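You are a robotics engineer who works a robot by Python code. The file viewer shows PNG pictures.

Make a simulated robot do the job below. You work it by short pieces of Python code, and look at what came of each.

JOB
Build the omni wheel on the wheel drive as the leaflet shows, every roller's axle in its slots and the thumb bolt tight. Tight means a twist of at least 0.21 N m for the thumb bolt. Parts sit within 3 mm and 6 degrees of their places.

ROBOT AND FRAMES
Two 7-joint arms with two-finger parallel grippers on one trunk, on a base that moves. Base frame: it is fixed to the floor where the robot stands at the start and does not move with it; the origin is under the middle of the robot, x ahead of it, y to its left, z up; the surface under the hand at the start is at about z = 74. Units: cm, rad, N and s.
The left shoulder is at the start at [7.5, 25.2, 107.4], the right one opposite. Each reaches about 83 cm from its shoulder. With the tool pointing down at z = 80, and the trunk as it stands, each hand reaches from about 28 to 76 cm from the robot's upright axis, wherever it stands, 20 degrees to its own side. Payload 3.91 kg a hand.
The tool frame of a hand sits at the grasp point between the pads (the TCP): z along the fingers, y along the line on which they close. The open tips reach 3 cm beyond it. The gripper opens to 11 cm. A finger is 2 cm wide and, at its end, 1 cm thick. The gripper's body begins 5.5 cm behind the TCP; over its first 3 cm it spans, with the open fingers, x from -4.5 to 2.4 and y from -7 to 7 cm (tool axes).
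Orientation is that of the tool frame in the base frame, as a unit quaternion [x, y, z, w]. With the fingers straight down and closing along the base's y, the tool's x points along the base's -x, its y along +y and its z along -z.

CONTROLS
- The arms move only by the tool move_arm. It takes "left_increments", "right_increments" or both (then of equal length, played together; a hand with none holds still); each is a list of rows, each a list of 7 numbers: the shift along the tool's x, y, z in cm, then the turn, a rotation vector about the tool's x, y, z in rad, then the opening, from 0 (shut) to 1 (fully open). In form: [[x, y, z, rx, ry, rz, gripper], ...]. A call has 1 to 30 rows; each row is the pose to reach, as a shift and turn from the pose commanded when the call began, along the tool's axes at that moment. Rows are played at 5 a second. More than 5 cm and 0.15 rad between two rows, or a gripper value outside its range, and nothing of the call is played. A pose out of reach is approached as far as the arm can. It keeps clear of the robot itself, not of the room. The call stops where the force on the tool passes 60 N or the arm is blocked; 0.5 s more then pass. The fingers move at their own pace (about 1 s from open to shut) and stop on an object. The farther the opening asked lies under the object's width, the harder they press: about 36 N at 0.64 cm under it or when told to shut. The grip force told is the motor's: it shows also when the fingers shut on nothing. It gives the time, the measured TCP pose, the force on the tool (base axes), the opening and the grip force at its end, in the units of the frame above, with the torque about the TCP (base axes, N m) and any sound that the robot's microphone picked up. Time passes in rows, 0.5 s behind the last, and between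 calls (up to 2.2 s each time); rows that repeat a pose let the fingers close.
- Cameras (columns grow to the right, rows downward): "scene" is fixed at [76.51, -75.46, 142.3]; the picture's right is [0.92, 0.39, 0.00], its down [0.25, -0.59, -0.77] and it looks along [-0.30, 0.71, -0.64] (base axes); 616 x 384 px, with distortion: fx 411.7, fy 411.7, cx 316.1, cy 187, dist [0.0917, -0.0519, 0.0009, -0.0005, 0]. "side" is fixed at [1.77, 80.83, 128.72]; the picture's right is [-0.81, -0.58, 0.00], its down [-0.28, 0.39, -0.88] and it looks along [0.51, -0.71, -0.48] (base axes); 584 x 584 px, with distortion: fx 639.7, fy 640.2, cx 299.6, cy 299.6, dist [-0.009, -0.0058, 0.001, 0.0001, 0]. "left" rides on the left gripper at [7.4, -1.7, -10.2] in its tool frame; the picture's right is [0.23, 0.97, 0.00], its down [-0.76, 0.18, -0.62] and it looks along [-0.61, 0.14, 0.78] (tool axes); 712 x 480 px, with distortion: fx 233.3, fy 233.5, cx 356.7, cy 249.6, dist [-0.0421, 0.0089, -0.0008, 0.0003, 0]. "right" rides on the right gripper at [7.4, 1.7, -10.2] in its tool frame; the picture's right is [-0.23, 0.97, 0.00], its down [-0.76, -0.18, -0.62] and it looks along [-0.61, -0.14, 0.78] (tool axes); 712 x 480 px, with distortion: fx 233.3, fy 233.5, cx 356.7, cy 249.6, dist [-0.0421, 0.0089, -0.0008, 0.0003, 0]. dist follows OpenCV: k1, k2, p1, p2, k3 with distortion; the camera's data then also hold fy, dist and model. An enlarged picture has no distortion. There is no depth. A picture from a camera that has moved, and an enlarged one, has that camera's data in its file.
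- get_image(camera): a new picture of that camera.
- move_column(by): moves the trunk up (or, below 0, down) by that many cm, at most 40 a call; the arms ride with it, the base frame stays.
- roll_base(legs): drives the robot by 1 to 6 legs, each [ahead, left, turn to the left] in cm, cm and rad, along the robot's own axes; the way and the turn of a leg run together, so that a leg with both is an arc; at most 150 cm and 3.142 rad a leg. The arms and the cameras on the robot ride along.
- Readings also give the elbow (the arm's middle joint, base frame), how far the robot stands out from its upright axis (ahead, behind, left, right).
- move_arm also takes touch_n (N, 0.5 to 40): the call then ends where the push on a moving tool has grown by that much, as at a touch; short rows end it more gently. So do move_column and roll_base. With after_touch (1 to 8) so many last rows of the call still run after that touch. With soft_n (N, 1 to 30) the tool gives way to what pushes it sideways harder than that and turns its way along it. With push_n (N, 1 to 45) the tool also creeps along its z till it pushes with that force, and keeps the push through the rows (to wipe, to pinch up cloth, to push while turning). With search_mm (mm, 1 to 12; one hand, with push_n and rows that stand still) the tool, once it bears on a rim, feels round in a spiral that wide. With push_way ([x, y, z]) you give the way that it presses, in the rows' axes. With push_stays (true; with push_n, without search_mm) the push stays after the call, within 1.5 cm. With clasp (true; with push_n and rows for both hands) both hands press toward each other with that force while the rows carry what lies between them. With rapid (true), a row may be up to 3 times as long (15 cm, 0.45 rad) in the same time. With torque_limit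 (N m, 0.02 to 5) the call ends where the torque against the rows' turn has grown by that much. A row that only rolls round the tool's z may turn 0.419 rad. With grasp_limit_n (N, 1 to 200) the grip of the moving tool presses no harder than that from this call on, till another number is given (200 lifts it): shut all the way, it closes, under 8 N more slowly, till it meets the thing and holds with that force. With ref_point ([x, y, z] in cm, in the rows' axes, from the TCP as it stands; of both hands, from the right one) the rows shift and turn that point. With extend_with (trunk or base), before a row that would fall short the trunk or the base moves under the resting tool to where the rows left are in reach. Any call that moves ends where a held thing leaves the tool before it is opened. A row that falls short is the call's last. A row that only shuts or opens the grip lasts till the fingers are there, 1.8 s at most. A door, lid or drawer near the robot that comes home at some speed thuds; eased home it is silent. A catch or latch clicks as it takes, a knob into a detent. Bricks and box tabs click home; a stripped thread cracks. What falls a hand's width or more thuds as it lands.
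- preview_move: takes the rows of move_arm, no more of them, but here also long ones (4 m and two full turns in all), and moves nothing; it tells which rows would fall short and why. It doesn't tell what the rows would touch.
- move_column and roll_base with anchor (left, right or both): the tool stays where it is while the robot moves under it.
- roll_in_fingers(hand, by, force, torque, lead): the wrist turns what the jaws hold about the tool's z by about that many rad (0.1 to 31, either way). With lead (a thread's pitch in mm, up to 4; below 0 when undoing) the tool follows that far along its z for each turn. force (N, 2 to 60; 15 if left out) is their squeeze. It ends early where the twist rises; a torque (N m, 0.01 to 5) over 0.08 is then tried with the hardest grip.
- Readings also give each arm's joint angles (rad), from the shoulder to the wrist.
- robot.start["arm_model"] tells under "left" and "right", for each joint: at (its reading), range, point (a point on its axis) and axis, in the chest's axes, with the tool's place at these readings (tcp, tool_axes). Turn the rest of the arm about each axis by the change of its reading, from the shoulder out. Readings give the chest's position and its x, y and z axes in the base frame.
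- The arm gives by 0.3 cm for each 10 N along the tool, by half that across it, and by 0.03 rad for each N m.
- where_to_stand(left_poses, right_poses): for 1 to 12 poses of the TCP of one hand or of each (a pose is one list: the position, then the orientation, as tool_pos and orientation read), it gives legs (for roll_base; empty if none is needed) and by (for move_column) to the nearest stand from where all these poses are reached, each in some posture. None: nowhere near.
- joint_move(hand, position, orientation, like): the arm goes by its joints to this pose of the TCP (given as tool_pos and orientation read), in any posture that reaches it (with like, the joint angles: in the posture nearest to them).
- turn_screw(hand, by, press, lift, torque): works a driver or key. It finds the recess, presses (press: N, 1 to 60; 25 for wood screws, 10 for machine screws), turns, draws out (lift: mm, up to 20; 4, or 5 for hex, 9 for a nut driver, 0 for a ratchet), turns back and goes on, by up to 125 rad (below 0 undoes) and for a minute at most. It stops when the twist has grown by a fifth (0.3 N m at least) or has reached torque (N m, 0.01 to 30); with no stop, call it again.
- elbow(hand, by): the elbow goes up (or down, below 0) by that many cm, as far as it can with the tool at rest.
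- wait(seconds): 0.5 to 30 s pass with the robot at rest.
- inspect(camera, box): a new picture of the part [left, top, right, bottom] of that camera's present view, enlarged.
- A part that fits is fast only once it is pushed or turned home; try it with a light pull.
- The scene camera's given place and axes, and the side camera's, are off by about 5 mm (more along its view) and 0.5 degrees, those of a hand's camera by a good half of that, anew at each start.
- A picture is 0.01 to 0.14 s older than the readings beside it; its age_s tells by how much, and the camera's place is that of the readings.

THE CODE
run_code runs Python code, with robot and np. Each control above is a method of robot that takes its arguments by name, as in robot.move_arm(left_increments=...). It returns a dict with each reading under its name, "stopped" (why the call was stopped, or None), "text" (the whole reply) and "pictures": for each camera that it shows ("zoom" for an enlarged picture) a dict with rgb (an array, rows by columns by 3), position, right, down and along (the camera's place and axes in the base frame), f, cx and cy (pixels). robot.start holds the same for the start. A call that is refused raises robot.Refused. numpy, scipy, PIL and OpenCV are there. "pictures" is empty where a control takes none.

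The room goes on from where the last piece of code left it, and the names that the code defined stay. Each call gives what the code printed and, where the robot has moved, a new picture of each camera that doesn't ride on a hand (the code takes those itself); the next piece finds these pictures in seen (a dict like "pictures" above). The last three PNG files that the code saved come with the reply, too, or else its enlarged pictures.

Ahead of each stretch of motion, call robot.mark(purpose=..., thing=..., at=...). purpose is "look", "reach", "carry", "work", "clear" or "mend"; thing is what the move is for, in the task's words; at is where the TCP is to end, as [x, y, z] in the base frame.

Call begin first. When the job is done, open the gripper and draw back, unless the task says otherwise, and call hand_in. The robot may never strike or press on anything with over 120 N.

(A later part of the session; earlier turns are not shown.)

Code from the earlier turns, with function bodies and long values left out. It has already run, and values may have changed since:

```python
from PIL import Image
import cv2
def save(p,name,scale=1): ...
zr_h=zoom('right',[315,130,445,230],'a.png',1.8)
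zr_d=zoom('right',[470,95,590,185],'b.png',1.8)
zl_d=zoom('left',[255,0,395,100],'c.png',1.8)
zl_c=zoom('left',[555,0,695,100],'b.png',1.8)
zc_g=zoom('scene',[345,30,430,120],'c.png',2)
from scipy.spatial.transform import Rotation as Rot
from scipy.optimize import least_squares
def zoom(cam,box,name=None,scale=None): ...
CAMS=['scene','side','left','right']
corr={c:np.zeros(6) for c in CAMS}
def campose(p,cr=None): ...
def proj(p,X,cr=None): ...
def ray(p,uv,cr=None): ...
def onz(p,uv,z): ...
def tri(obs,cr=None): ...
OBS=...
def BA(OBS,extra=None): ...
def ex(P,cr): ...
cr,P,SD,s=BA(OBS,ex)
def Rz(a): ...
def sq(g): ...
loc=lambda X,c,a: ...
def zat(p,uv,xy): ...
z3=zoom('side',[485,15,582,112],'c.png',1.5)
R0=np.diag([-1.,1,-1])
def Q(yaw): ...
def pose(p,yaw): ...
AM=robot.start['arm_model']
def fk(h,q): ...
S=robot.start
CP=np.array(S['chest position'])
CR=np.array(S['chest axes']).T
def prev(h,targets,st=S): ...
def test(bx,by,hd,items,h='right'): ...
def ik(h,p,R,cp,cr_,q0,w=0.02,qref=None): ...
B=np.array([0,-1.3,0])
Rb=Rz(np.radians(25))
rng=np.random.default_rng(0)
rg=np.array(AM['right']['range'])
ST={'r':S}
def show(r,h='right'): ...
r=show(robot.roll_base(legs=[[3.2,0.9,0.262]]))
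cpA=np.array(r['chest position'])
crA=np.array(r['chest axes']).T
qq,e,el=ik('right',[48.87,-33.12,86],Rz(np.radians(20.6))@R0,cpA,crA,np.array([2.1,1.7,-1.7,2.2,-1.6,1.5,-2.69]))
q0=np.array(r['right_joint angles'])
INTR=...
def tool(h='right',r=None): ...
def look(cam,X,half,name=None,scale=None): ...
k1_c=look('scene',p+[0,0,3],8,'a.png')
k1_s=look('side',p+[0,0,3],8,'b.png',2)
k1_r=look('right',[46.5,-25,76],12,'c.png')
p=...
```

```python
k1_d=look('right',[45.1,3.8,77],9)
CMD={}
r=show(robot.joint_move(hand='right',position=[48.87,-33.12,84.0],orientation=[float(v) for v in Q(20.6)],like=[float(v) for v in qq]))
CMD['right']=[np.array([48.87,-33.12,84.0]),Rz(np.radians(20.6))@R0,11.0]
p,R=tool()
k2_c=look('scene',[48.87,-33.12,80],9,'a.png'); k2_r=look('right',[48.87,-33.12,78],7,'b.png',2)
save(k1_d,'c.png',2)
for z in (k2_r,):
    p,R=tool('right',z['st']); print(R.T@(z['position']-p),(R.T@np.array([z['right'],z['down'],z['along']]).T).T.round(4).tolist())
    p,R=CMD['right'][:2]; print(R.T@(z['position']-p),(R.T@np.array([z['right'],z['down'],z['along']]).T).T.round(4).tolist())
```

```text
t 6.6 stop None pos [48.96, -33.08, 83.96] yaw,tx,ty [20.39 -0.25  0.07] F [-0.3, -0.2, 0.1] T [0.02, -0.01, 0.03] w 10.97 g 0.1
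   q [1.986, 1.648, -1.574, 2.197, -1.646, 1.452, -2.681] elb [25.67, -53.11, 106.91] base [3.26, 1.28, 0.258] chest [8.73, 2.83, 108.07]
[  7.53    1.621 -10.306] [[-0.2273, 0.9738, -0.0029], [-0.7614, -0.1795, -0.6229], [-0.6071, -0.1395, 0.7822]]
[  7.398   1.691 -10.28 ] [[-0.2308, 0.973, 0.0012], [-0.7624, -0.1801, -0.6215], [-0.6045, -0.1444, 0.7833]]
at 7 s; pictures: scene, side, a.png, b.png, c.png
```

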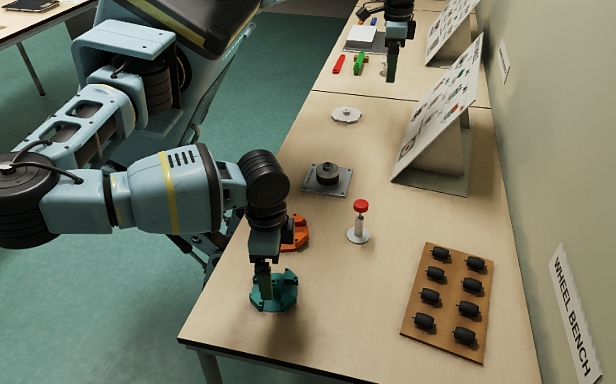

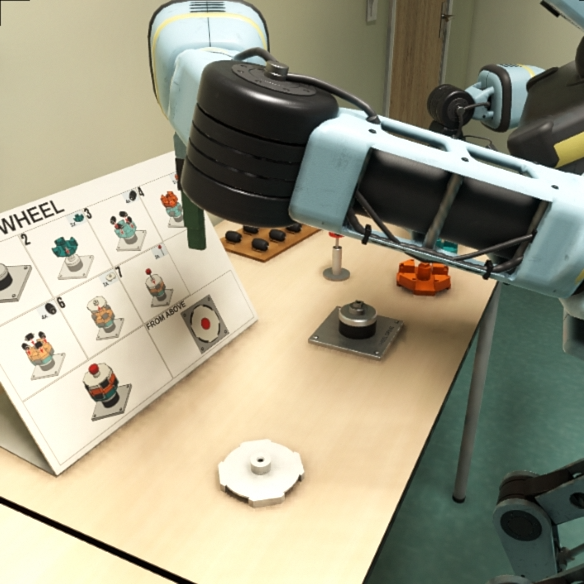

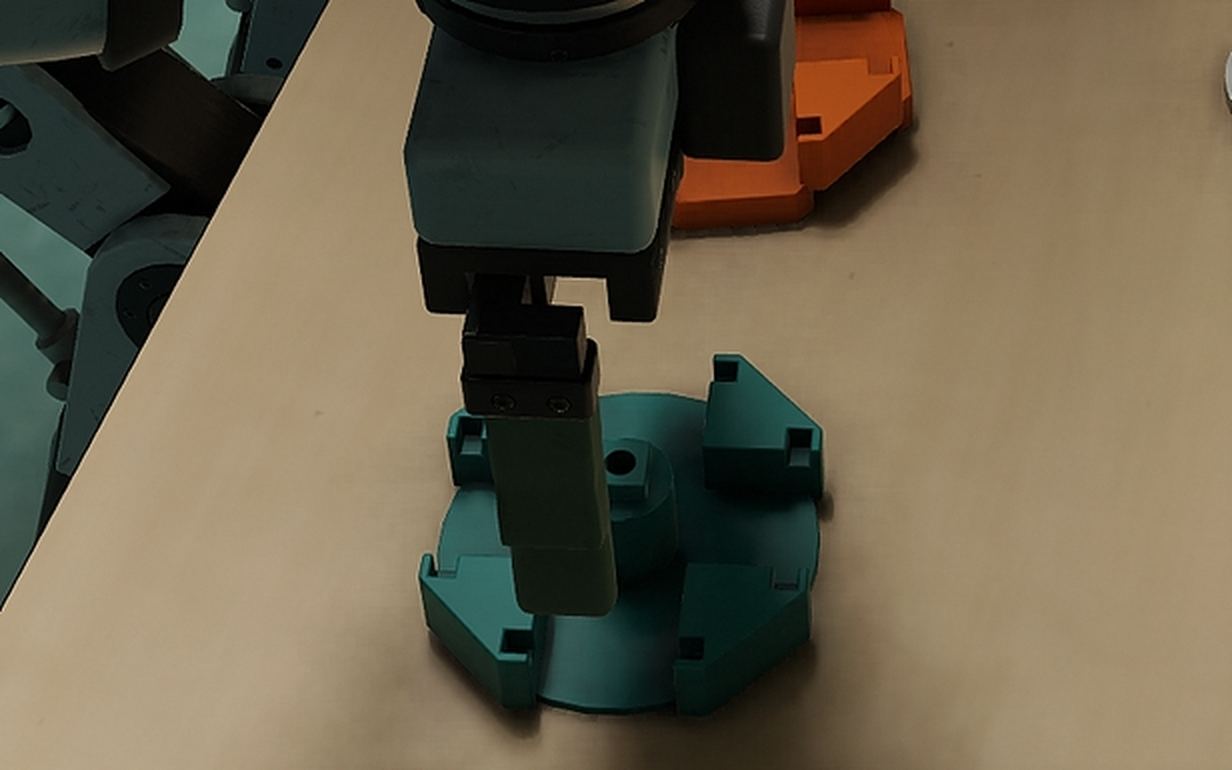

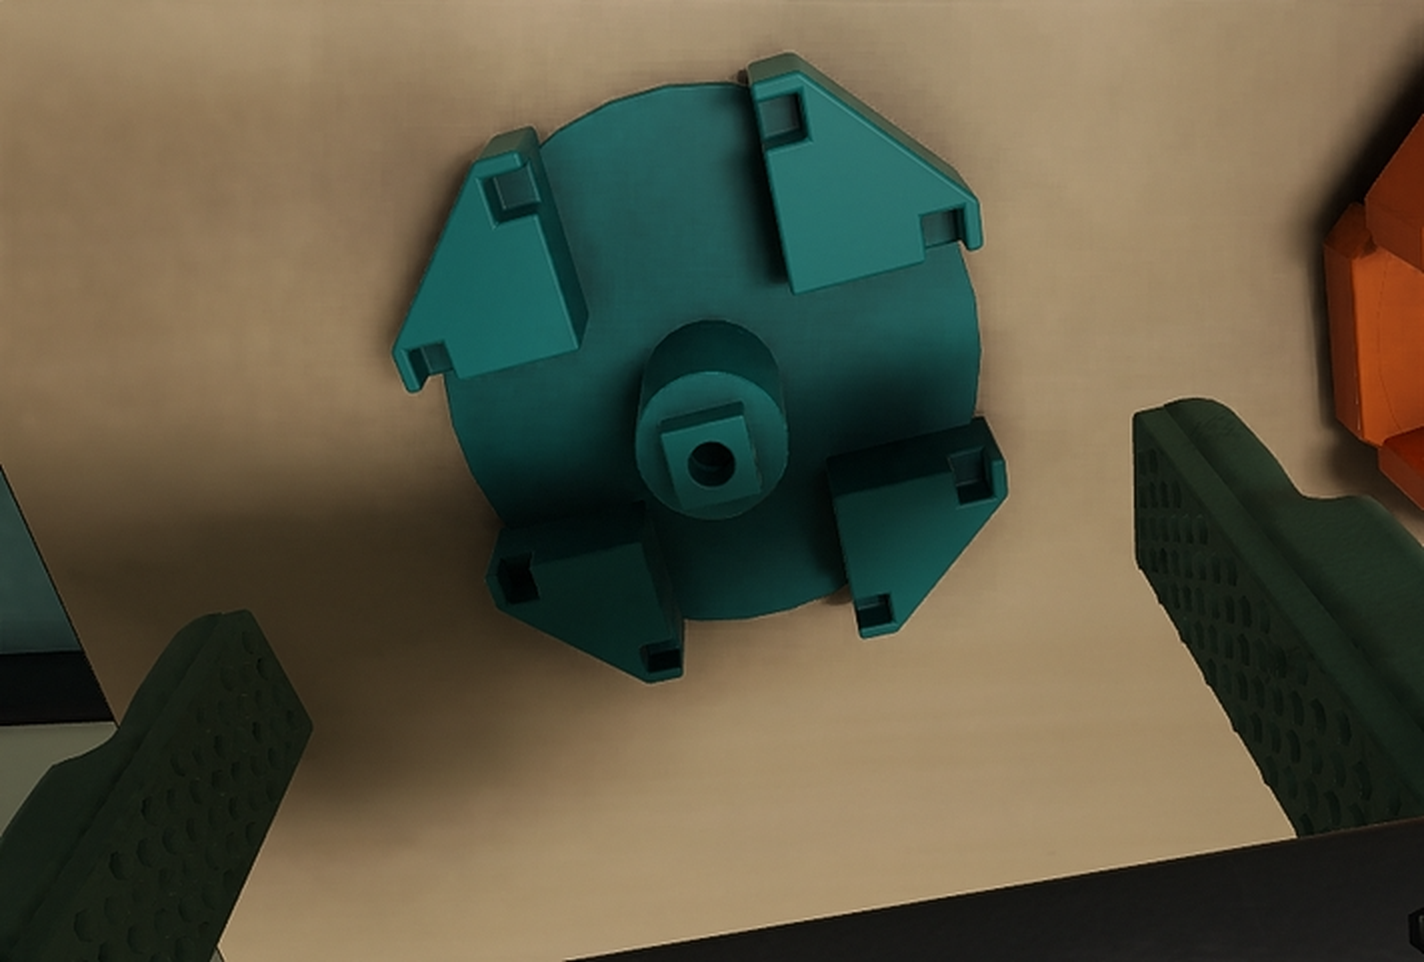

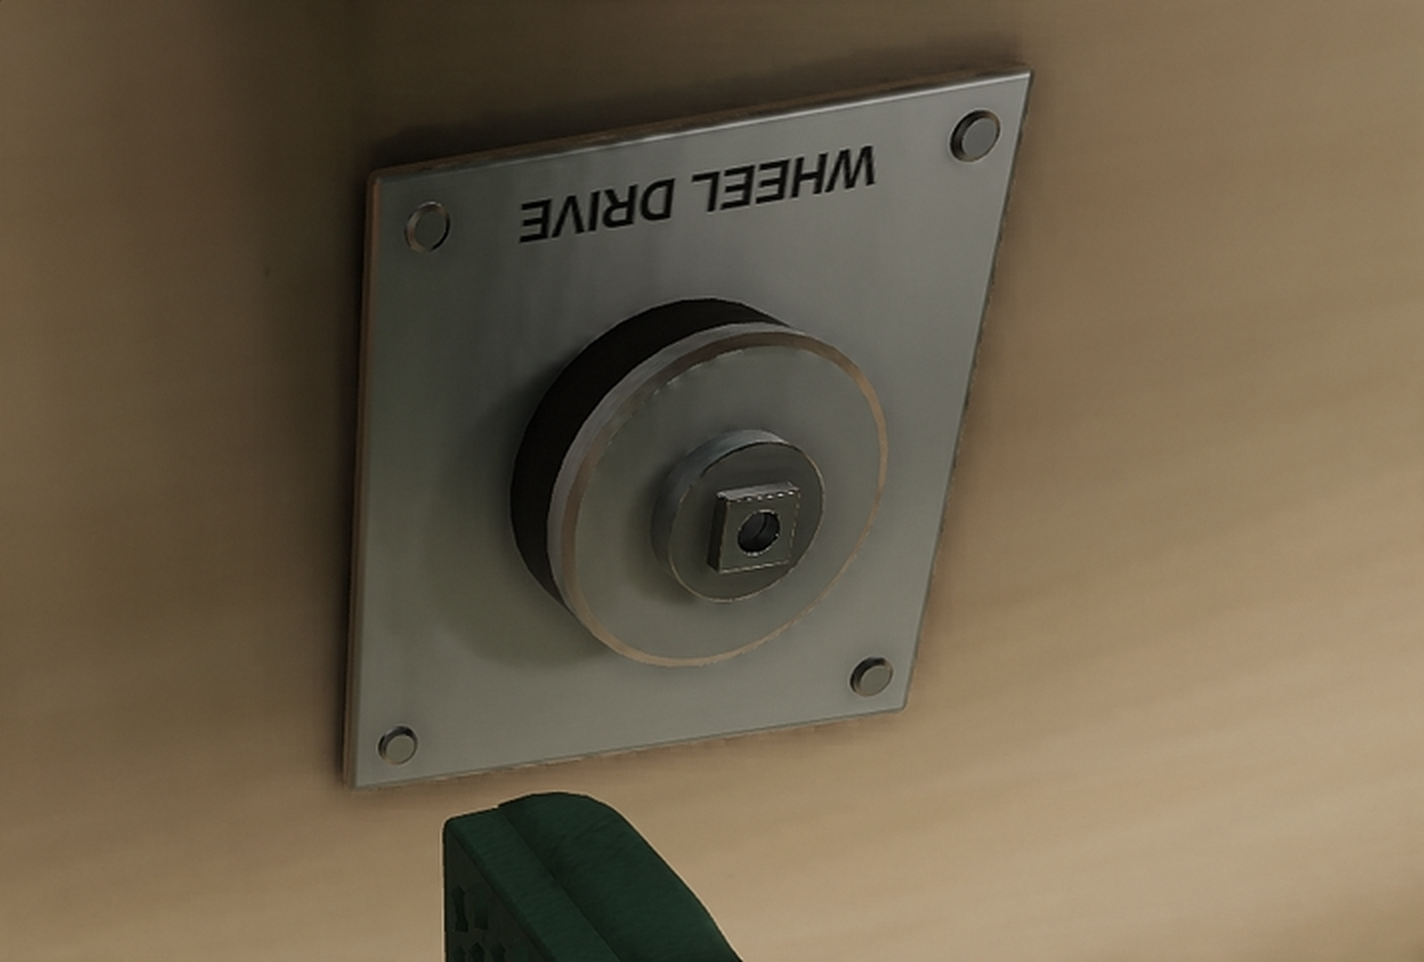

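```python
add={'t_h':[(k1_r,(405,591)),(k2_r,(711,463))],'t_1':[(k1_r,(446,487)),(k2_r,(794,293))],'t_2':[(k1_r,(516,617)),(k2_r,(834,495))],'t_3':[(k1_r,(406,656)),(k2_r,(643,541))],'t_4':[(k1_r,(332,534)),(k2_r,(578,347))],
'o_h':[(k1_r,(964,427))],'o_1':[(k1_r,(996,309))],'o_2':[(k1_r,(1059,444))],'o_3':[(k1_r,(939,510))],'o_4':[(k1_r,(872,379))],
'd_h':[(k1_d,(759,532))],'d_1':[(k1_d,(977,135))],'d_2':[(k1_d,(873,677))],'d_3':[(k1_d,(398,746))],'d_4':[(k1_d,(428,226))]}
for k in add:
    print(k,[(proj(p,P[k])-uv).round(1) for p,uv in add[k]]); OBS[k]+=add[k]
cr,P,SD,s=BA(OBS,ex); corr.update(cr); print(cr,s.cost)
for k in P: print(k,P[k],SD[k],tri(OBS[k])[1])
for g in 'tod': c,a,h=sq(g); print(g,c,np.degrees(a),h)
def mkT(sg):
    al=np.array([-0.6073,-0.1422*sg,0.7816]); al/=np.linalg.norm(al); ri=np.array([-0.228*sg,0.9737,0]); ri-=al*(ri@al); ri/=np.linalg.norm(ri)
    return np.array([7.4,1.72*sg,-10.25]),np.array([ri,np.cross(al,ri),al]).T
TC={'right':mkT(1),'left':mkT(-1)}
def toolc(z):
    campose(z); t,Rt=TC[z['cam']]; R=z['_R']@Rt.T; return np.array(z['position'])-R@t,R
def eul(R): return Rot.from_matrix(R@R0.T).as_euler('zxy',degrees=True)
for z in (zl_d,zr_h,k1_r,k2_r): p,R=toolc(z); print(p,eul(R))
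def intool(z,uv,axis,val,zt=None):
    p,R=toolc(z if zt is None else zt); C,d=ray(z,uv); C=R.T@(C-p); d=R.T@d; return C+d*(val-C[axis])/d[axis]
for uv in [(1134,412),(1136,567),(247,609),(313,728)]: print(intool(k2_r,uv,2,3))
for uv in [(503,402),(559,404)]: print(intool(k2_c,uv,1,-7,k2_r))
for uv in [(490,436),(547,439)]: print(intool(k1_c,uv,1,-7,k1_r))
for uv in [(477,499),(562,503)]: print(intool(k1_s,uv,1,7,k1_r))
for uv in [(290,283),(356,288)]: print(intool(z3,uv,1,7,zr_h))
for uv in [(645,532),(731,538)]: print(intool(k1_c,uv,1,5.49,k1_r))
for uv in [(428,658),(535,668)]: print(intool(z3,uv,1,-5.49,zr_h))
```

```text
t_h [array([-0.5, -0. ]), array([0.7, 8.7])]
t_1 [array([-2.7, -0.6]), array([2.3, 8.6])]
t_2 [array([-3.7, -4.4]), array([1. , 8.5])]
t_3 [array([-2.9, -2. ]), array([-3.3,  5.7])]
t_4 [array([-3.1, -3.1]), array([0.4, 6.7])]
o_h [array([-0.9, -1.3])]
o_1 [array([-2.8, -3.1])]
o_2 [array([-1.1, -0.2])]
o_3 [array([ 1.1, -0.2])]
o_4 [array([-1.9,  0.4])]
d_h [array([-0.8, -2.1])]
d_1 [array([ 0.2, -2.3])]
d_2 [array([-0.4, -1.7])]
d_3 [array([-0.1, -0.5])]
d_4 [array([-0.1, -1.4])]
{'scene': array([-0.185,  0.141, -0.691, -0.   , -0.008, -0.004]), 'side': array([ 0.157,  0.256,  0.275, -0.002, -0.   , -0.002]), 'left': array([ 0.025, -0.057,  0.062,  0.001, -0.002,  0.004]), 'right': array([ 0.127,  0.159, -0.095,  0.002, -0.001,  0.005])} 19.332312198452414
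t_h [ 48.783 -33.161  77.218] [0.13  0.111 0.214] [0.015, 0.031, 0.017, 0.032, 0.008]
t_1 [ 46.58  -32.138  75.706] [0.125 0.107 0.215] [0.012, 0.027, 0.033, 0.013, 0.026]
t_2 [ 49.769 -30.935  75.707] [0.129 0.109 0.215] [0.013, 0.025, 0.052, 0.078, 0.035]
t_3 [ 50.974 -34.125  75.708] [0.134 0.114 0.215] [0.026, 0.036, 0.009, 0.014, 0.04]
t_4 [ 47.784 -35.373  75.704] [0.13  0.112 0.215] [0.031, 0.05, 0.028, 0.038, 0.01]
o_h [ 44.252 -18.522  78.087] [0.114 0.098 0.207] [0.007, 0.01, 0.005, 0.006]
o_1 [ 41.936 -17.83   76.581] [0.111 0.096 0.208] [0.022, 0.017, 0.005, 0.033]
o_2 [ 44.926 -16.222  76.58 ] [0.113 0.098 0.208] [0.008, 0.018, 0.032, 0.021]
o_3 [ 46.578 -19.228  76.576] [0.117 0.101 0.208] [0.036, 0.039, 0.02, 0.042]
o_4 [ 43.591 -20.857  76.577] [0.115 0.099 0.208] [0.023, 0.028, 0.033, 0.027]
d_h [45.092  3.821 79.661] [0.1   0.092 0.204] [0.01, 0.02, 0.006, 0.001, 0.016]
d_1 [39.254  7.866 74.835] [0.091 0.092 0.207] [0.009, 0.008, 0.011, 0.005]
d_2 [49.146  9.632 74.833] [0.106 0.1   0.207] [0.012, 0.011, 0.001, 0.014, 0.004]
d_3 [50.927 -0.251 74.833] [0.112 0.1   0.207] [0.005, 0.039, 0.021, 0.012, 0.023]
d_4 [41.014 -2.013 74.835] [0.099 0.09  0.207] [0.008, 0.005, 0.014, 0.013]
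c_h [37.932 37.536 76.298] [0.102 0.126 0.217] [0.004, 0.003, 0.007]
b_t [ 59.144 -11.851  83.528] [0.129 0.125 0.202] [0.002, 0.002]
r_1 [73.602 -8.297 74.449] [0.164 0.156 0.225] [0.043, 0.043]
r_2 [ 73.843 -32.244  74.445] [0.174 0.155 0.226] [0.044, 0.044]
t [ 48.777 -33.143  75.706] 20.78039695731215 1.7120878972318547
o [ 44.258 -18.534  76.579] 28.590952036059033 1.709748172657812
d [45.085  3.809 74.834] 10.127601654442422 5.024247184634919
[ 55.004  10.149 100.043] [ 0.003 -0.01  -0.024]
[ 33.563 -27.161 111.033] [0.004 0.05  0.039]
[ 42.407 -16.176 110.943] [15.036  0.086 -0.021]
[ 48.858 -33.184  84.009] [20.434 -0.091  0.15 ]
[1.104 5.365 3.   ]
[-0.96   5.352  3.   ]
[ 1.108 -5.867  3.   ]
[-0.848 -5.868  3.   ]
[ 0.74  -7.    -4.216]
[-0.386 -7.    -4.23 ]
[ 0.692 -7.    -4.653]
[-0.401 -7.    -4.661]
[-0.497  7.    -4.858]
[ 0.592  7.    -4.863]
[-0.486  7.    -4.77 ]
[ 0.612  7.    -4.774]
[1.051 5.49  3.115]
[-0.953  5.49   3.128]
[-0.802 -5.49   3.1  ]
[ 1.185 -5.49   3.065]
at 7 s; pictures: none, as the robot has not moved
```

```python
# tool-fixed features: (picture, uv, picture giving tool pose, function of params)
TF=[(k2_r,(1134,412),k2_r,lambda t:[t[3],t[0],t[4]]),(k2_r,(1136,567),k2_r,lambda t:[-t[3],t[0],t[4]]),(k2_r,(247,609),k2_r,lambda t:[t[3],-t[0],t[4]]),(k2_r,(313,728),k2_r,lambda t:[-t[3],-t[0],t[4]]),
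(k2_c,(503,402),k2_r,lambda t:[.55,-t[1],t[2]]),(k2_c,(559,404),k2_r,lambda t:[-.55,-t[1],t[2]]),
(k1_c,(490,436),k1_r,lambda t:[.55,-t[1],t[2]]),(k1_c,(547,439),k1_r,lambda t:[-.55,-t[1],t[2]]),
(k1_s,(477,499),k1_r,lambda t:[-.55,t[1],t[2]]),(k1_s,(562,503),k1_r,lambda t:[.55,t[1],t[2]]),
(z3,(290,283),zr_h,lambda t:[-.55,t[1],t[2]]),(z3,(356,288),zr_h,lambda t:[.55,t[1],t[2]]),
(k1_c,(645,532),k1_r,lambda t:[t[3],t[0],t[4]]),(k1_c,(731,538),k1_r,lambda t:[-t[3],t[0],t[4]]),
(z3,(428,658),zr_h,lambda t:[-t[3],-t[0],t[4]]),(z3,(535,668),zr_h,lambda t:[t[3],-t[0],t[4]]),
(zc_g,(463,413),zl_d,lambda t:[.55,-t[1],t[2]]),(zc_g,(507,421),zl_d,lambda t:[-.55,-t[1],t[2]]),
(zc_g,(565,492),zl_d,lambda t:[t[3],t[0],t[4]]),(zc_g,(632,504),zl_d,lambda t:[-t[3],t[0],t[4]])]
def BA2():
    keys=list(OBS); X0=np.array([tri(OBS[k])[0] for k in keys]); t0=np.array([5.5,7,-4.6,1.0,3.0])
    def res(x,parts=False):
        cr={c:x[6*i:6*i+6] for i,c in enumerate(CAMS)}; t=x[24:29]; X=x[29:].reshape(-1,3); r=list((t-t0)/[.1,.5,.5,.05,.05])
        for c in CAMS:
            s=np.array([.4,.4,.7,.007,.007,.007])*(1 if c in('scene','side') else .55); r+=list(cr[c]/s)
        for k,Pt in zip(keys,X):
            for p,uv in OBS[k]: r+=list((proj(p,Pt,cr)-uv)/2.0)
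        r+=ex(dict(zip(keys,X)),cr); rr=[]
        for z,uv,zt,f in TF:
            p,R=toolc(zt); rr+=list((proj(z,p+R@f(t),cr)-uv)/2.5)
        return np.array(rr).reshape(-1,2)*2.5 if parts else np.array(r+rr)
    s=least_squares(res,np.r_[np.concatenate([corr[c] for c in CAMS]),t0,X0.ravel()],x_scale='jac')
    sd=np.sqrt(np.diag(np.linalg.inv(s.jac.T@s.jac)))
    print('t',s.x[24:29],'cost',s.cost,res(s.x,True).round(1).tolist())
    return {c:s.x[6*i:6*i+6] for i,c in enumerate(CAMS)},dict(zip(keys,s.x[29:].reshape(-1,3))),dict(zip(keys,sd[29:].reshape(-1,3)))
cr,P,SD=BA2(); corr.update(cr); print(cr)
for k in P: print(k,P[k],SD[k],tri(OBS[k])[1])
for g in 'tod': c,a,h=sq(g); print(g,c,np.degrees(a),h)
```

```text
t [ 5.624  7.18  -4.916  1.003  3.007] cost 33.236152134979235 [[0.0, 1.0], [0.9, -3.4], [0.8, -0.7], [2.0, 2.1], [0.5, -0.4], [-0.1, -0.1], [-2.5, -0.2], [-1.6, 0.3], [1.6, 1.8], [2.5, 2.5], [-0.2, -2.9], [-0.2, -2.5], [-0.5, -0.2], [-0.2, -0.8], [-2.4, -2.4], [-2.1, -0.1], [1.6, 1.2], [1.3, 1.0], [1.6, 0.5], [3.8, 1.2]]
{'scene': array([-0.024, -0.171, -0.427, -0.002, -0.009, -0.003]), 'side': array([ 0.186,  0.229,  0.115, -0.003, -0.001, -0.005]), 'left': array([ 0.171, -0.118,  0.062,  0.001, -0.   ,  0.004]), 'right': array([ 0.405,  0.224, -0.094,  0.004, -0.002,  0.002])}
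t_h [ 48.733 -32.909  77.336] [0.032 0.026 0.075] [0.007, 0.034, 0.01, 0.033, 0.014]
t_1 [ 46.534 -31.896  75.826] [0.031 0.026 0.073] [0.016, 0.026, 0.04, 0.01, 0.026]
t_2 [ 49.712 -30.691  75.825] [0.033 0.027 0.073] [0.017, 0.029, 0.046, 0.081, 0.044]
t_3 [ 50.918 -33.87   75.827] [0.035 0.028 0.073] [0.031, 0.031, 0.01, 0.02, 0.045]
t_4 [ 47.738 -35.119  75.824] [0.033 0.027 0.073] [0.02, 0.049, 0.019, 0.041, 0.012]
o_h [ 44.197 -18.31   78.197] [0.033 0.032 0.074] [0.006, 0.006, 0.0, 0.0]
o_1 [ 41.882 -17.626  76.693] [0.033 0.032 0.071] [0.022, 0.024, 0.011, 0.034]
o_2 [ 44.864 -16.016  76.69 ] [0.034 0.033 0.071] [0.01, 0.021, 0.035, 0.024]
o_3 [ 46.517 -19.012  76.687] [0.034 0.033 0.071] [0.034, 0.038, 0.023, 0.041]
o_4 [ 43.538 -20.643  76.689] [0.033 0.032 0.071] [0.021, 0.024, 0.037, 0.03]
d_h [45.012  3.987 79.732] [0.034 0.039 0.077] [0.015, 0.02, 0.005, 0.004, 0.018]
d_1 [39.169  8.013 74.909] [0.036 0.044 0.079] [0.023, 0.018, 0.004, 0.007]
d_2 [49.043  9.787 74.904] [0.038 0.046 0.078] [0.011, 0.011, 0.01, 0.006, 0.012]
d_3 [50.831 -0.066 74.906] [0.037 0.04  0.078] [0.012, 0.043, 0.021, 0.011, 0.03]
d_4 [40.94 -1.84 74.91] [0.034 0.037 0.078] [0.019, 0.014, 0.013, 0.017]
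c_h [37.818 37.641 76.325] [0.059 0.078 0.104] [0.019, 0.008, 0.011]
b_t [ 59.066 -11.613  83.597] [0.041 0.057 0.07 ] [0.008, 0.008]
r_1 [73.488 -8.038 74.5  ] [0.072 0.086 0.084] [0.04, 0.04]
r_2 [ 73.759 -31.95   74.497] [0.07  0.071 0.084] [0.054, 0.054]
t [ 48.726 -32.894  75.825] 20.870781100047335 1.7071091375980836
o [ 44.201 -18.324  76.69 ] 28.68175580188101 1.706227261253449
d [44.996  3.974 74.907] 10.20670653369256 5.0134973275477845
at 7 s; pictures: none, as the robot has not moved
```

```python
from scipy.spatial.transform import Slerp
def RY(y): return Rz(np.radians(y))@R0
def plan(h,wps,R1=None,w1=None,v=4.2,rad=4,rspan=(0,1),wspan=(0,1),acc=1.3,wv=0.135):
    p0,Rc,w0=CMD[h]; R1=Rc if R1 is None else R1; w1=w0 if w1 is None else w1
    W=[p0]+[np.array(w,float) for w in wps]; pts=[W[0]]
    for i in range(1,len(W)-1):
        a,b=W[i-1]-W[i],W[i+1]-W[i]; la,lb=np.linalg.norm(a),np.linalg.norm(b)
        rr=rad[i-1] if np.ndim(rad) else rad
        A=W[i]+a/la*min(rr,la*(.95 if i==1 else .5)); Bq=W[i]+b/lb*min(rr,lb*(.95 if i==len(W)-2 else .5))
        pts+=[(1-t)**2*A+2*t*(1-t)*W[i]+t*t*Bq for t in np.linspace(0,1,20)]
    pts=np.array(pts+[W[-1]]); L=np.r_[0,np.cumsum(np.linalg.norm(np.diff(pts,axis=0),axis=1)+1e-9)]
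    u=np.linspace(0,1,600); X=np.stack([np.interp(u*L[-1],L,pts[:,i]) for i in range(3)],1)
    lin=lambda sp:np.clip((u-sp[0])/(sp[1]-sp[0]),0,1)
    f=lin(rspan); f=.6*f+.4*f*f*(3-2*f)
    rv=Rot.from_matrix(Rc.T@R1).as_rotvec(); wd=w0+(w1-w0)*lin(wspan)
    ds=np.maximum(np.linalg.norm(np.diff(X,axis=0),axis=1),np.diff(f)*np.linalg.norm(rv)*v/wv)+1e-9
    s=np.r_[0,np.cumsum(ds)]; sm=(s[1:]+s[:-1])/2
    vel=np.minimum(v,np.sqrt(2*acc*np.minimum(sm,s[-1]-sm))); t=np.r_[0,np.cumsum(ds/vel)]
    n=max(1,int(np.ceil(t[-1]))); tt=np.arange(1,n+1)*t[-1]/n
    return [(np.array([np.interp(k,t,X[:,i]) for i in range(3)]),Rc@Rot.from_rotvec(rv*np.interp(k,t,f)).as_matrix(),float(np.interp(k,t,wd))) for k in tt]
def torows(h,path):
    p0,Rc,_=CMD[h]
    return [[float(x) for x in list(Rc.T@(p-p0))+list(Rot.from_matrix(Rc.T@R).as_rotvec())+[np.clip(w/11,0,1)]] for p,R,w in path]
def actual(h='right'):
    z=robot.get_image(camera=h)['pictures'][h]; z['cam']=h; return toolc(z)
def play(h,path,check=True,**kw):
    assert len(path)<=30,len(path)
    rows=torows(h,path)
    if check:
        t=robot.preview_move(**{h+'_increments':rows})['text']
        if 'every row is in reach' not in t: raise RuntimeError(t)
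    r=show(robot.move_arm(**{h+'_increments':rows},**kw),h)
    p,R=actual(h)
    if r['stopped'] or 'push_n' in kw or 'soft_n' in kw: CMD[h]=[p,path[-1][1] if 'torque_limit' not in kw else R,path[-1][2]]
    else: CMD[h]=list(path[-1])
    print('   actual',p,eul(R).round(2),'err',p-path[-1][0],'rows',len(rows))
    return r
def grip(path,w,n=1): return path+[(path[-1][0],path[-1][1],w)]*n
pa=plan('right',[[48.73,-32.88,81.5],[48.73,-32.88,77.9]],RY(20.9),4.2,v=1.4,acc=.6,wspan=(0,.6),rspan=(0,.5))
r=play('right',pa)
k3_r=look('right',[48.73,-32.9,76],5,'a.png'); k3_c=look('scene',[48.73,-32.9,78],7,'b.png')
for k in('t_h','t_1','t_2','t_3','t_4'): print(k,proj(k3_r,P[k]))
```

```text
t 8.3 stop None pos [48.76, -32.93, 77.89] yaw,tx,ty [20.87 -0.13  0.09] F [-0.3, 0.8, 0.2] T [0.01, -0.02, 0.02] w 4.18 g 0.0
   q [1.864, 1.602, -1.655, 2.161, -1.759, 1.286, -2.656] elb [27.21, -52.57, 106.47] base [3.26, 1.28, 0.258] chest [8.72, 2.82, 108.07]
    ["right joints allow a turn about the tool's z of: [5.585, -0.349]"]
   actual [ 48.718 -32.935  78.014] [20.81 -0.2   0.17] err [-0.012 -0.055  0.114] rows 7
t_h [707.659 555.331]
t_1 [841.559 291.341]
t_2 [898.778 574.322]
t_3 [605.973 630.167]
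t_4 [503.055 364.71 ]
at 8 s; pictures: scene, side, a.png, b.png
```

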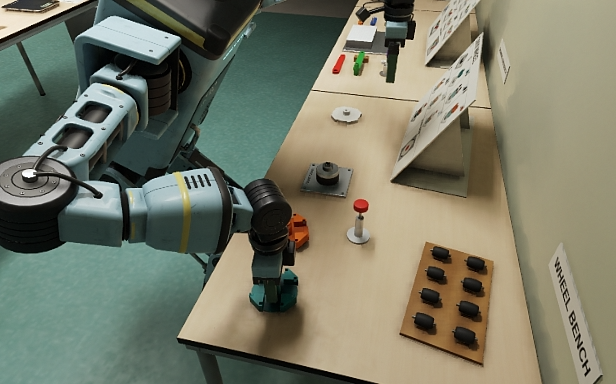

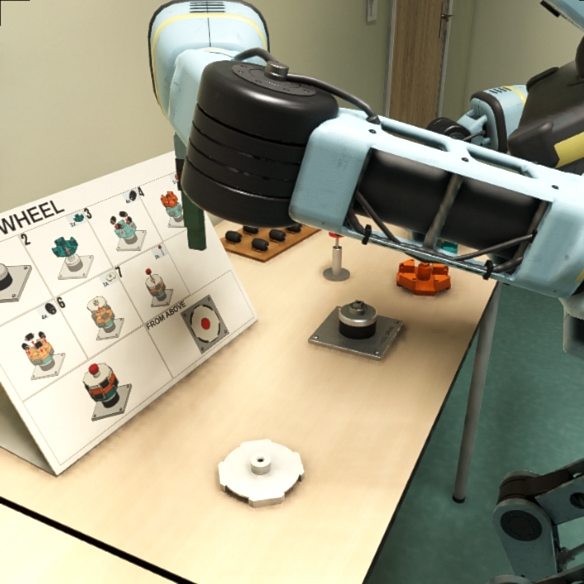

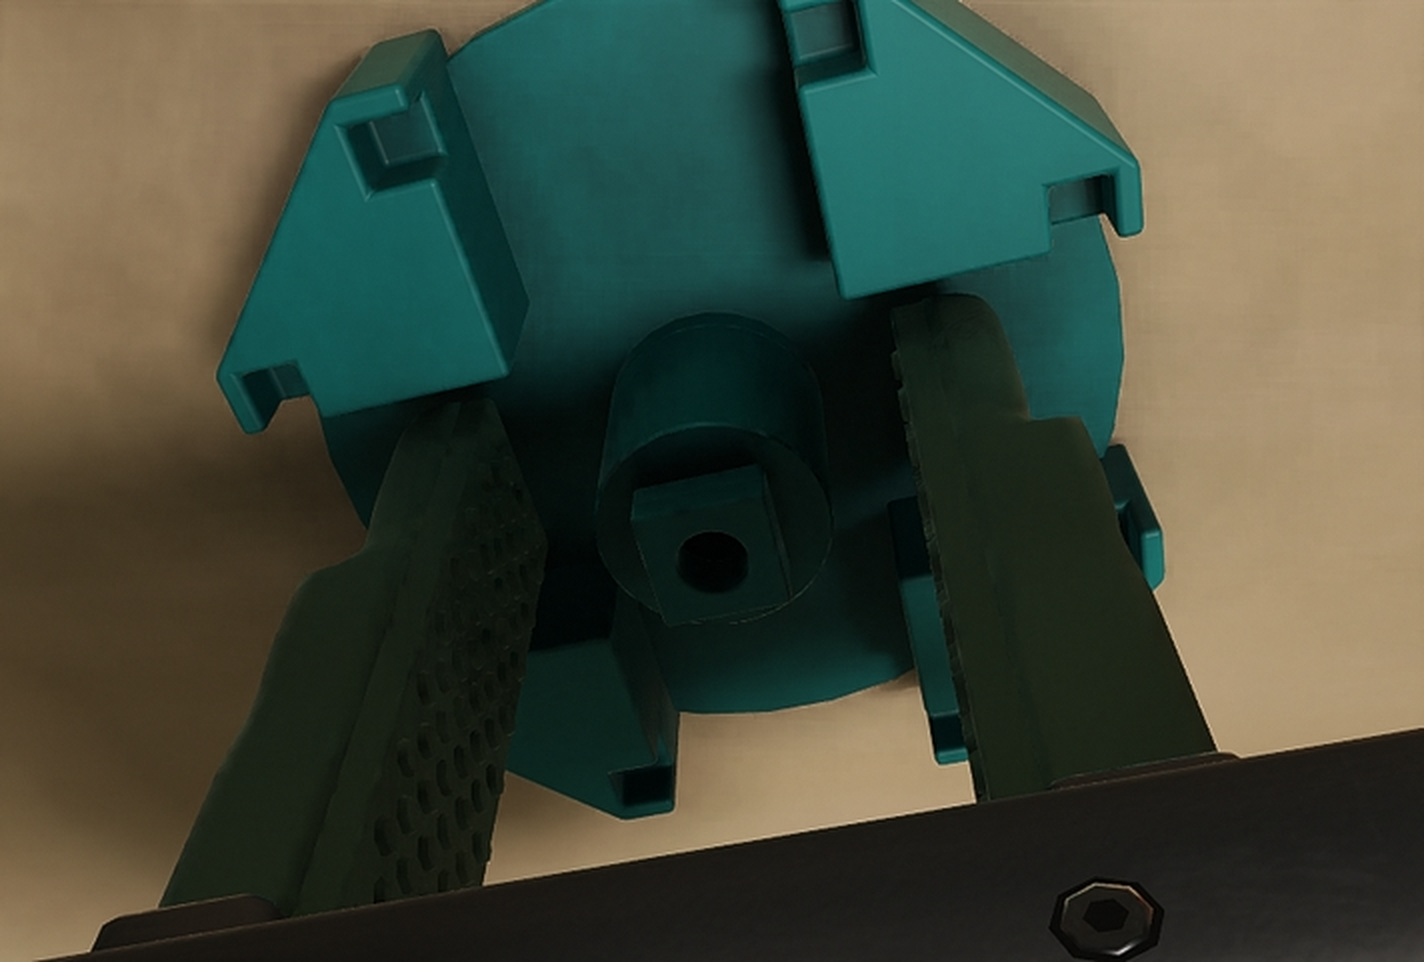

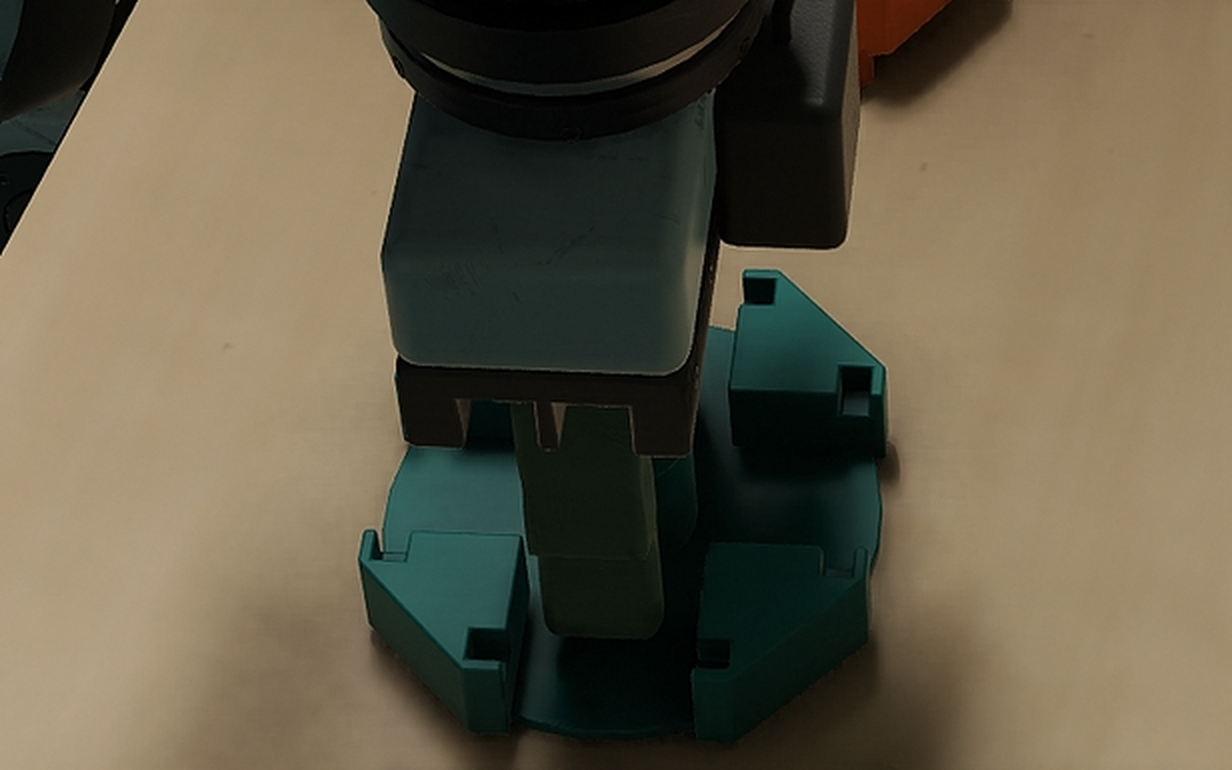

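```python
c=CMD['right']; r=play('right',[(c[0],c[1],0.)],check=False)
assert 1.8<r['right_gripper_width']<2.7
robot.mark(purpose='carry',thing='teal hub',at=[45.0,3.98,83.1])
pa=plan('right',[[48.73,-32.88,86.5],[45.0,3.98,87.5],[45.0,3.98,84.3]],RY(10.2),rad=[6,3],rspan=(.15,.85))
r=play('right',pa)
k4_r=look('right',[45.0,3.98,80],8,'a.png'); k4_c=look('scene',[45.0,3.98,79],7,'b.png'); k4_s=look('side',[45.0,3.98,79],7,'c.png',2)
```

```text
t 9.0 stop None pos [48.76, -32.94, 77.88] yaw,tx,ty [20.87 -0.02  0.11] F [1.0, -0.1, 0.3] T [0.0, 0.02, -0.01] w 2.29 g 35.9
   q [1.864, 1.602, -1.655, 2.159, -1.759, 1.285, -2.658] elb [27.21, -52.57, 106.47] base [3.26, 1.28, 0.258] chest [8.72, 2.82, 108.07]
    ["right joints allow a turn about the tool's z of: [5.585, -0.349]"]
   actual [ 48.707 -32.947  78.004] [20.81 -0.16  0.18] err [-0.023 -0.067  0.104] rows 1
t 11.9 stop stopped in row 12 (right hand): the held thing left the tool; the commanded pose is now the measured one pos [45.11, 2.31, 87.29] yaw,tx,ty [10.21 -0.01  0.11] F [0.2, -0.7, -0.4] T [0.01, -0.03, 0.0] w 0.02 g 26.9
   q [2.051, 0.565, -1.515, 2.115, -1.616, 1.616, -1.51] elb [49.4, -28.16, 104.97] base [3.26, 1.27, 0.258] chest [8.72, 2.78, 108.02]
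    ["right joints allow a turn about the tool's z of: [4.538, -1.396]", 'stopped in row 12 (right hand): the held thing left the tool; the commanded pose is now the measured one']
   actual [45.172  2.198 87.294] [10.17  0.02 -0.03] err [ 0.172 -1.782  2.994] rows 14
at 12 s; pictures: scene, side, a.png, b.png, c.png
```

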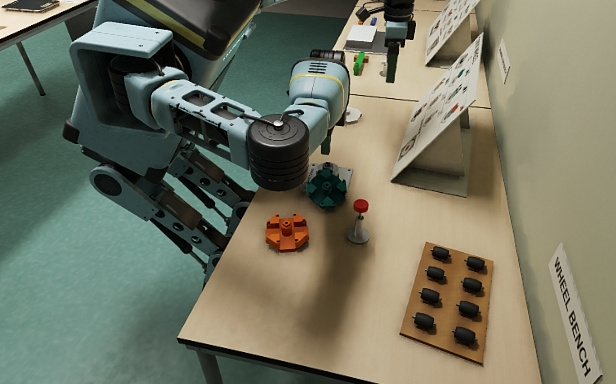

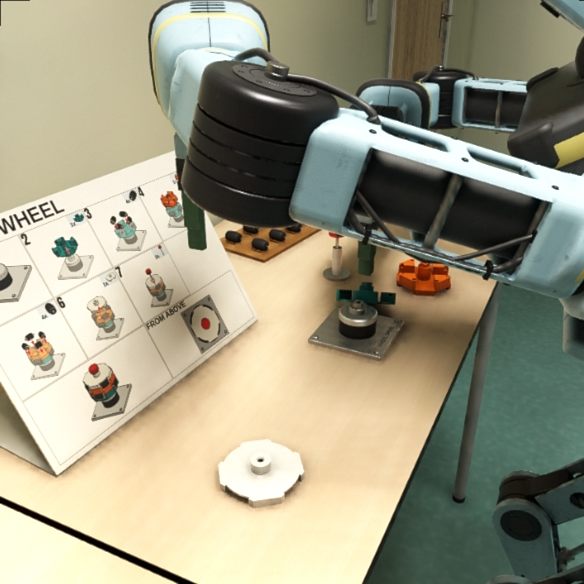

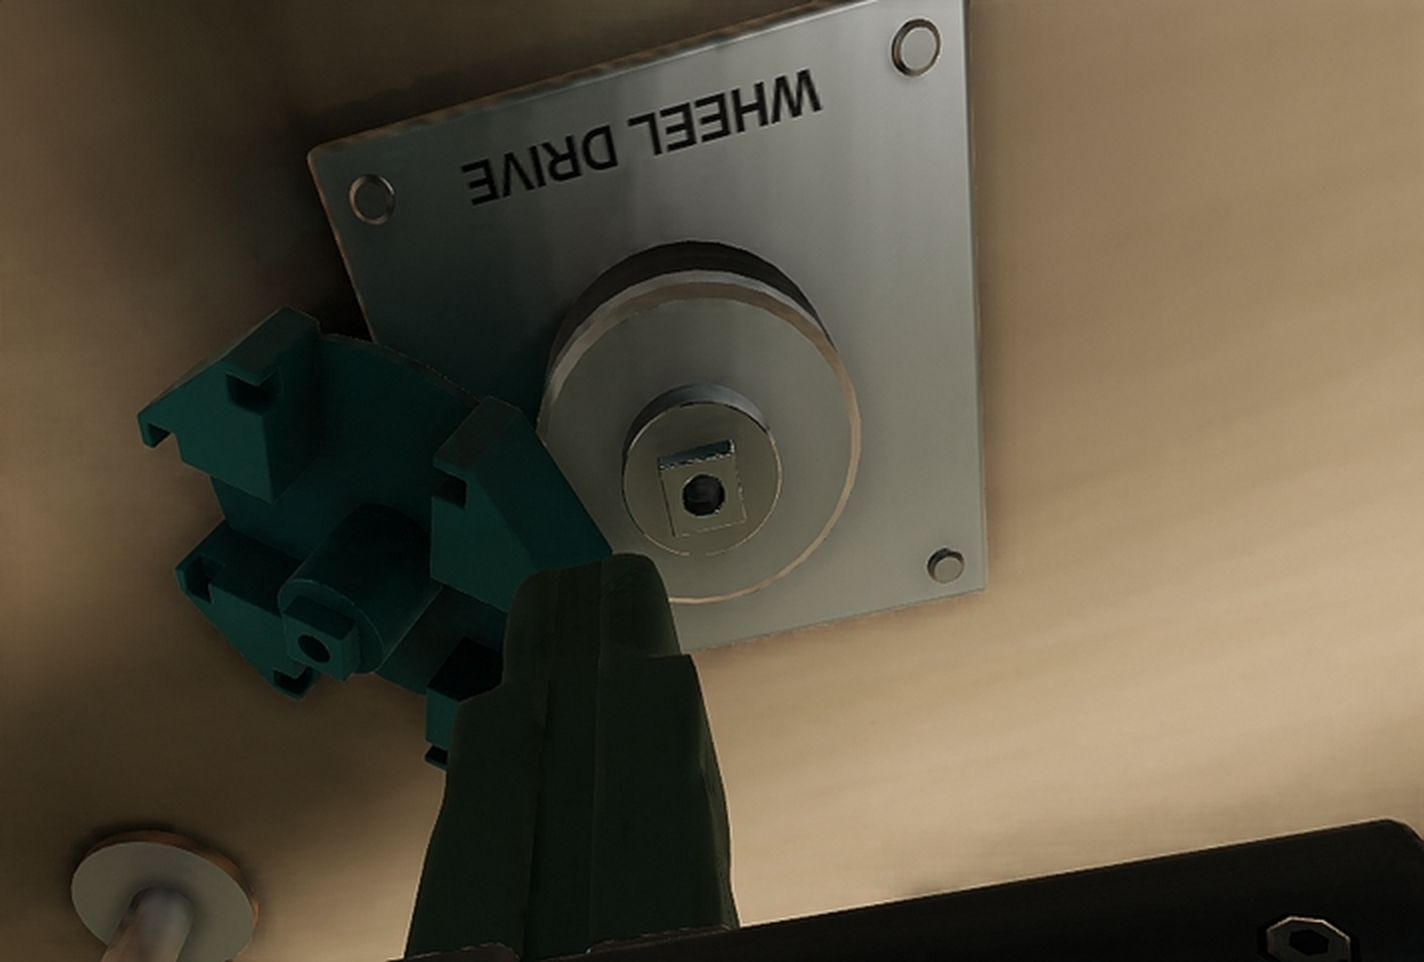

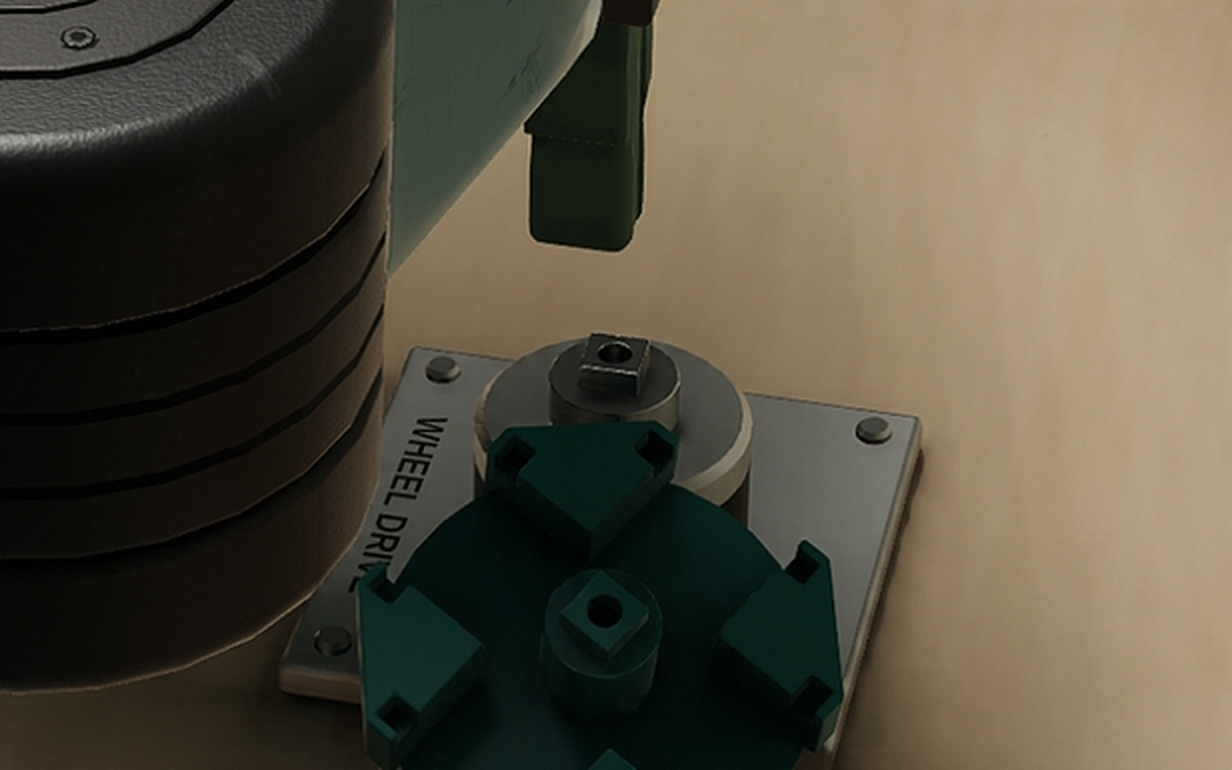

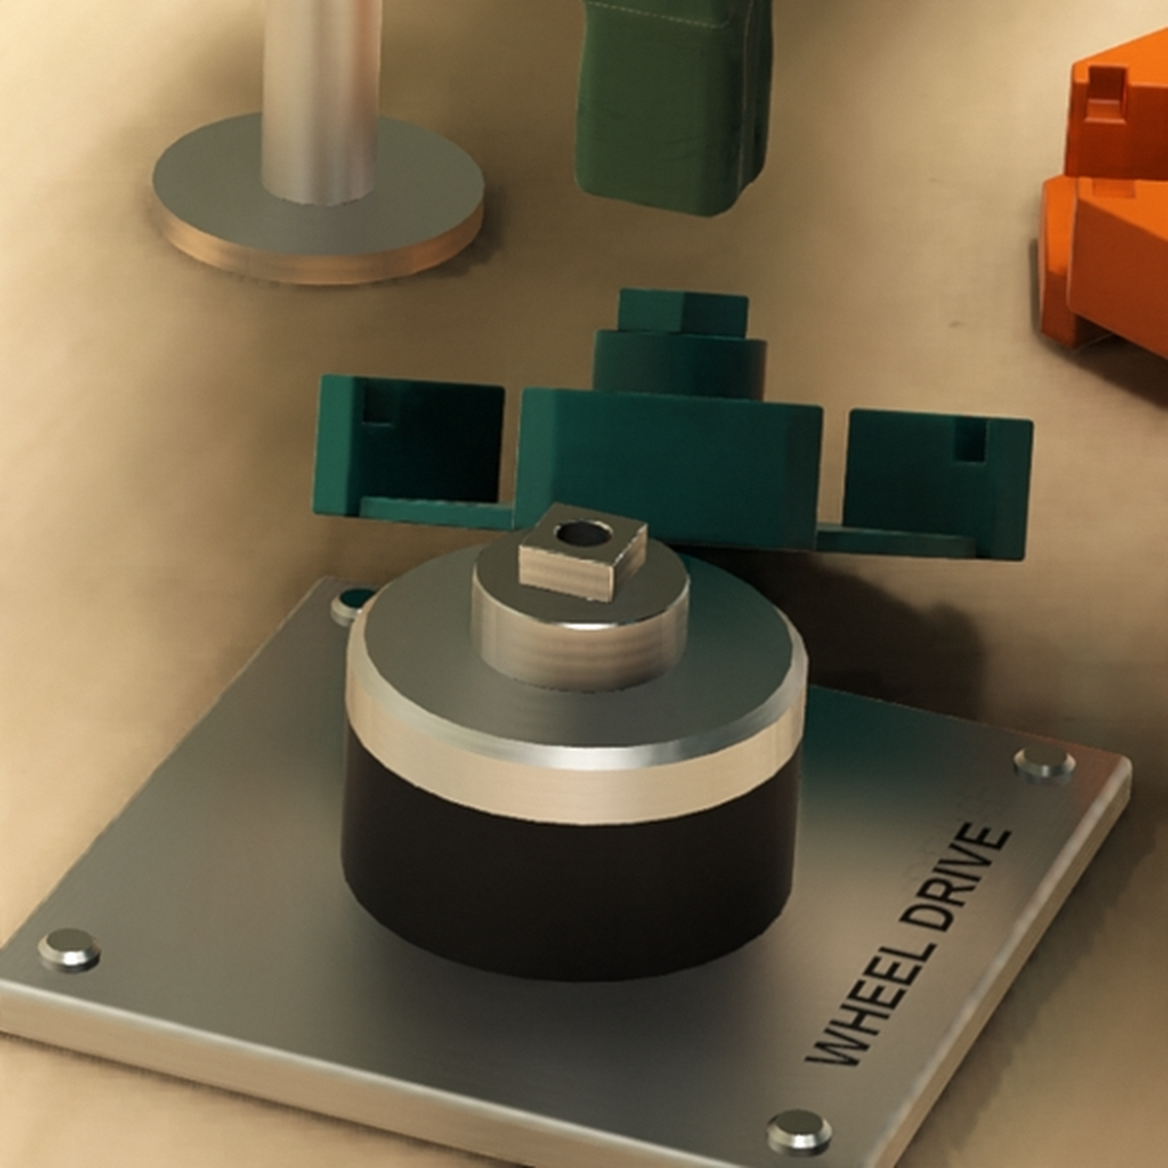

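```python
print(r['text'])
X,e=tri([(k4_c,(604,610)),(k4_r,(313,648)),(k4_s,(683,292))]); print(X,e)
def saveb(p,name,g=0.55,pts=None,lines=None):
    im=(255*(np.asarray(p['rgb'])/255.)**g).astype(np.uint8)
    im=cv2.resize(im,None,fx=p['s'],fy=p['s'],interpolation=cv2.INTER_LANCZOS4)
    if pts is not None:
        for uv in proj(p,np.array(pts)): cv2.circle(im,(int(uv[0]*16),int(uv[1]*16)),48,(255,255,0),1,cv2.LINE_AA,4)
    if lines is not None:
        for L in lines: cv2.polylines(im,[(proj(p,np.array(L))*16-8).astype(np.int32)],False,(255,255,0),1,cv2.LINE_AA,4)
    Image.fromarray(im).save(name)
k5_c=look('scene',X-[0,0,2],7); saveb(k5_c,'a.png')
k5_r=look('right',X-[0,0,2],7); saveb(k5_r,'b.png')
k5_o=look('scene',P['o_h']-[0,0,2],7); saveb(k5_o,'c.png',pts=[P[k] for k in P if k[0]=='o'])
```

```text
time_s: 11.9
left_tool_pos: [53.45, 25.26, 99.96]
left_orientation: [-0.13, 0.992, 0.001, 0.0]
left_contact_force: [-0.5, -0.3, 0.3]
left_torque: [0.0, 0.01, -0.01]
left_gripper_width: 10.99
left_grasp_force: 0.0
left_joint angles: [2.423, 0.41, -1.641, 1.487, 1.838, -1.644, 1.077]
left_elbow: [30.12, 45.41, 116.18]
right_tool_pos: [45.11, 2.31, 87.29]
right_orientation: [-0.089, 0.996, 0.0, -0.001]
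right_contact_force: [0.2, -0.7, -0.4]
right_torque: [0.01, -0.03, 0.0]
right_gripper_width: 0.02
right_grasp_force: 26.9
right_joint angles: [2.051, 0.565, -1.515, 2.115, -1.616, 1.616, -1.51]
right_elbow: [49.4, -28.16, 104.97]
right joints allow a turn about the tool's z of: [4.538, -1.396]
trunk travel left (down, up): [-33.3, 18.1]
robot x, y, heading: [3.26, 1.27, 0.258]
stands out: [60.0, 31.0, 42.5, 46.7]
chest position: [8.72, 2.78, 108.02]
chest axes: [[0.8211, 0.22, -0.5267], [-0.2586, 0.966, 0.0003], [0.5089, 0.1359, 0.85]]
stopped in row 12 (right hand): the held thing left the tool; the commanded pose is now the measured one
[47.965 -3.67  79.265] [0.053, 0.108, 0.106]
at 12 s; pictures: a.png, b.png, c.png
```

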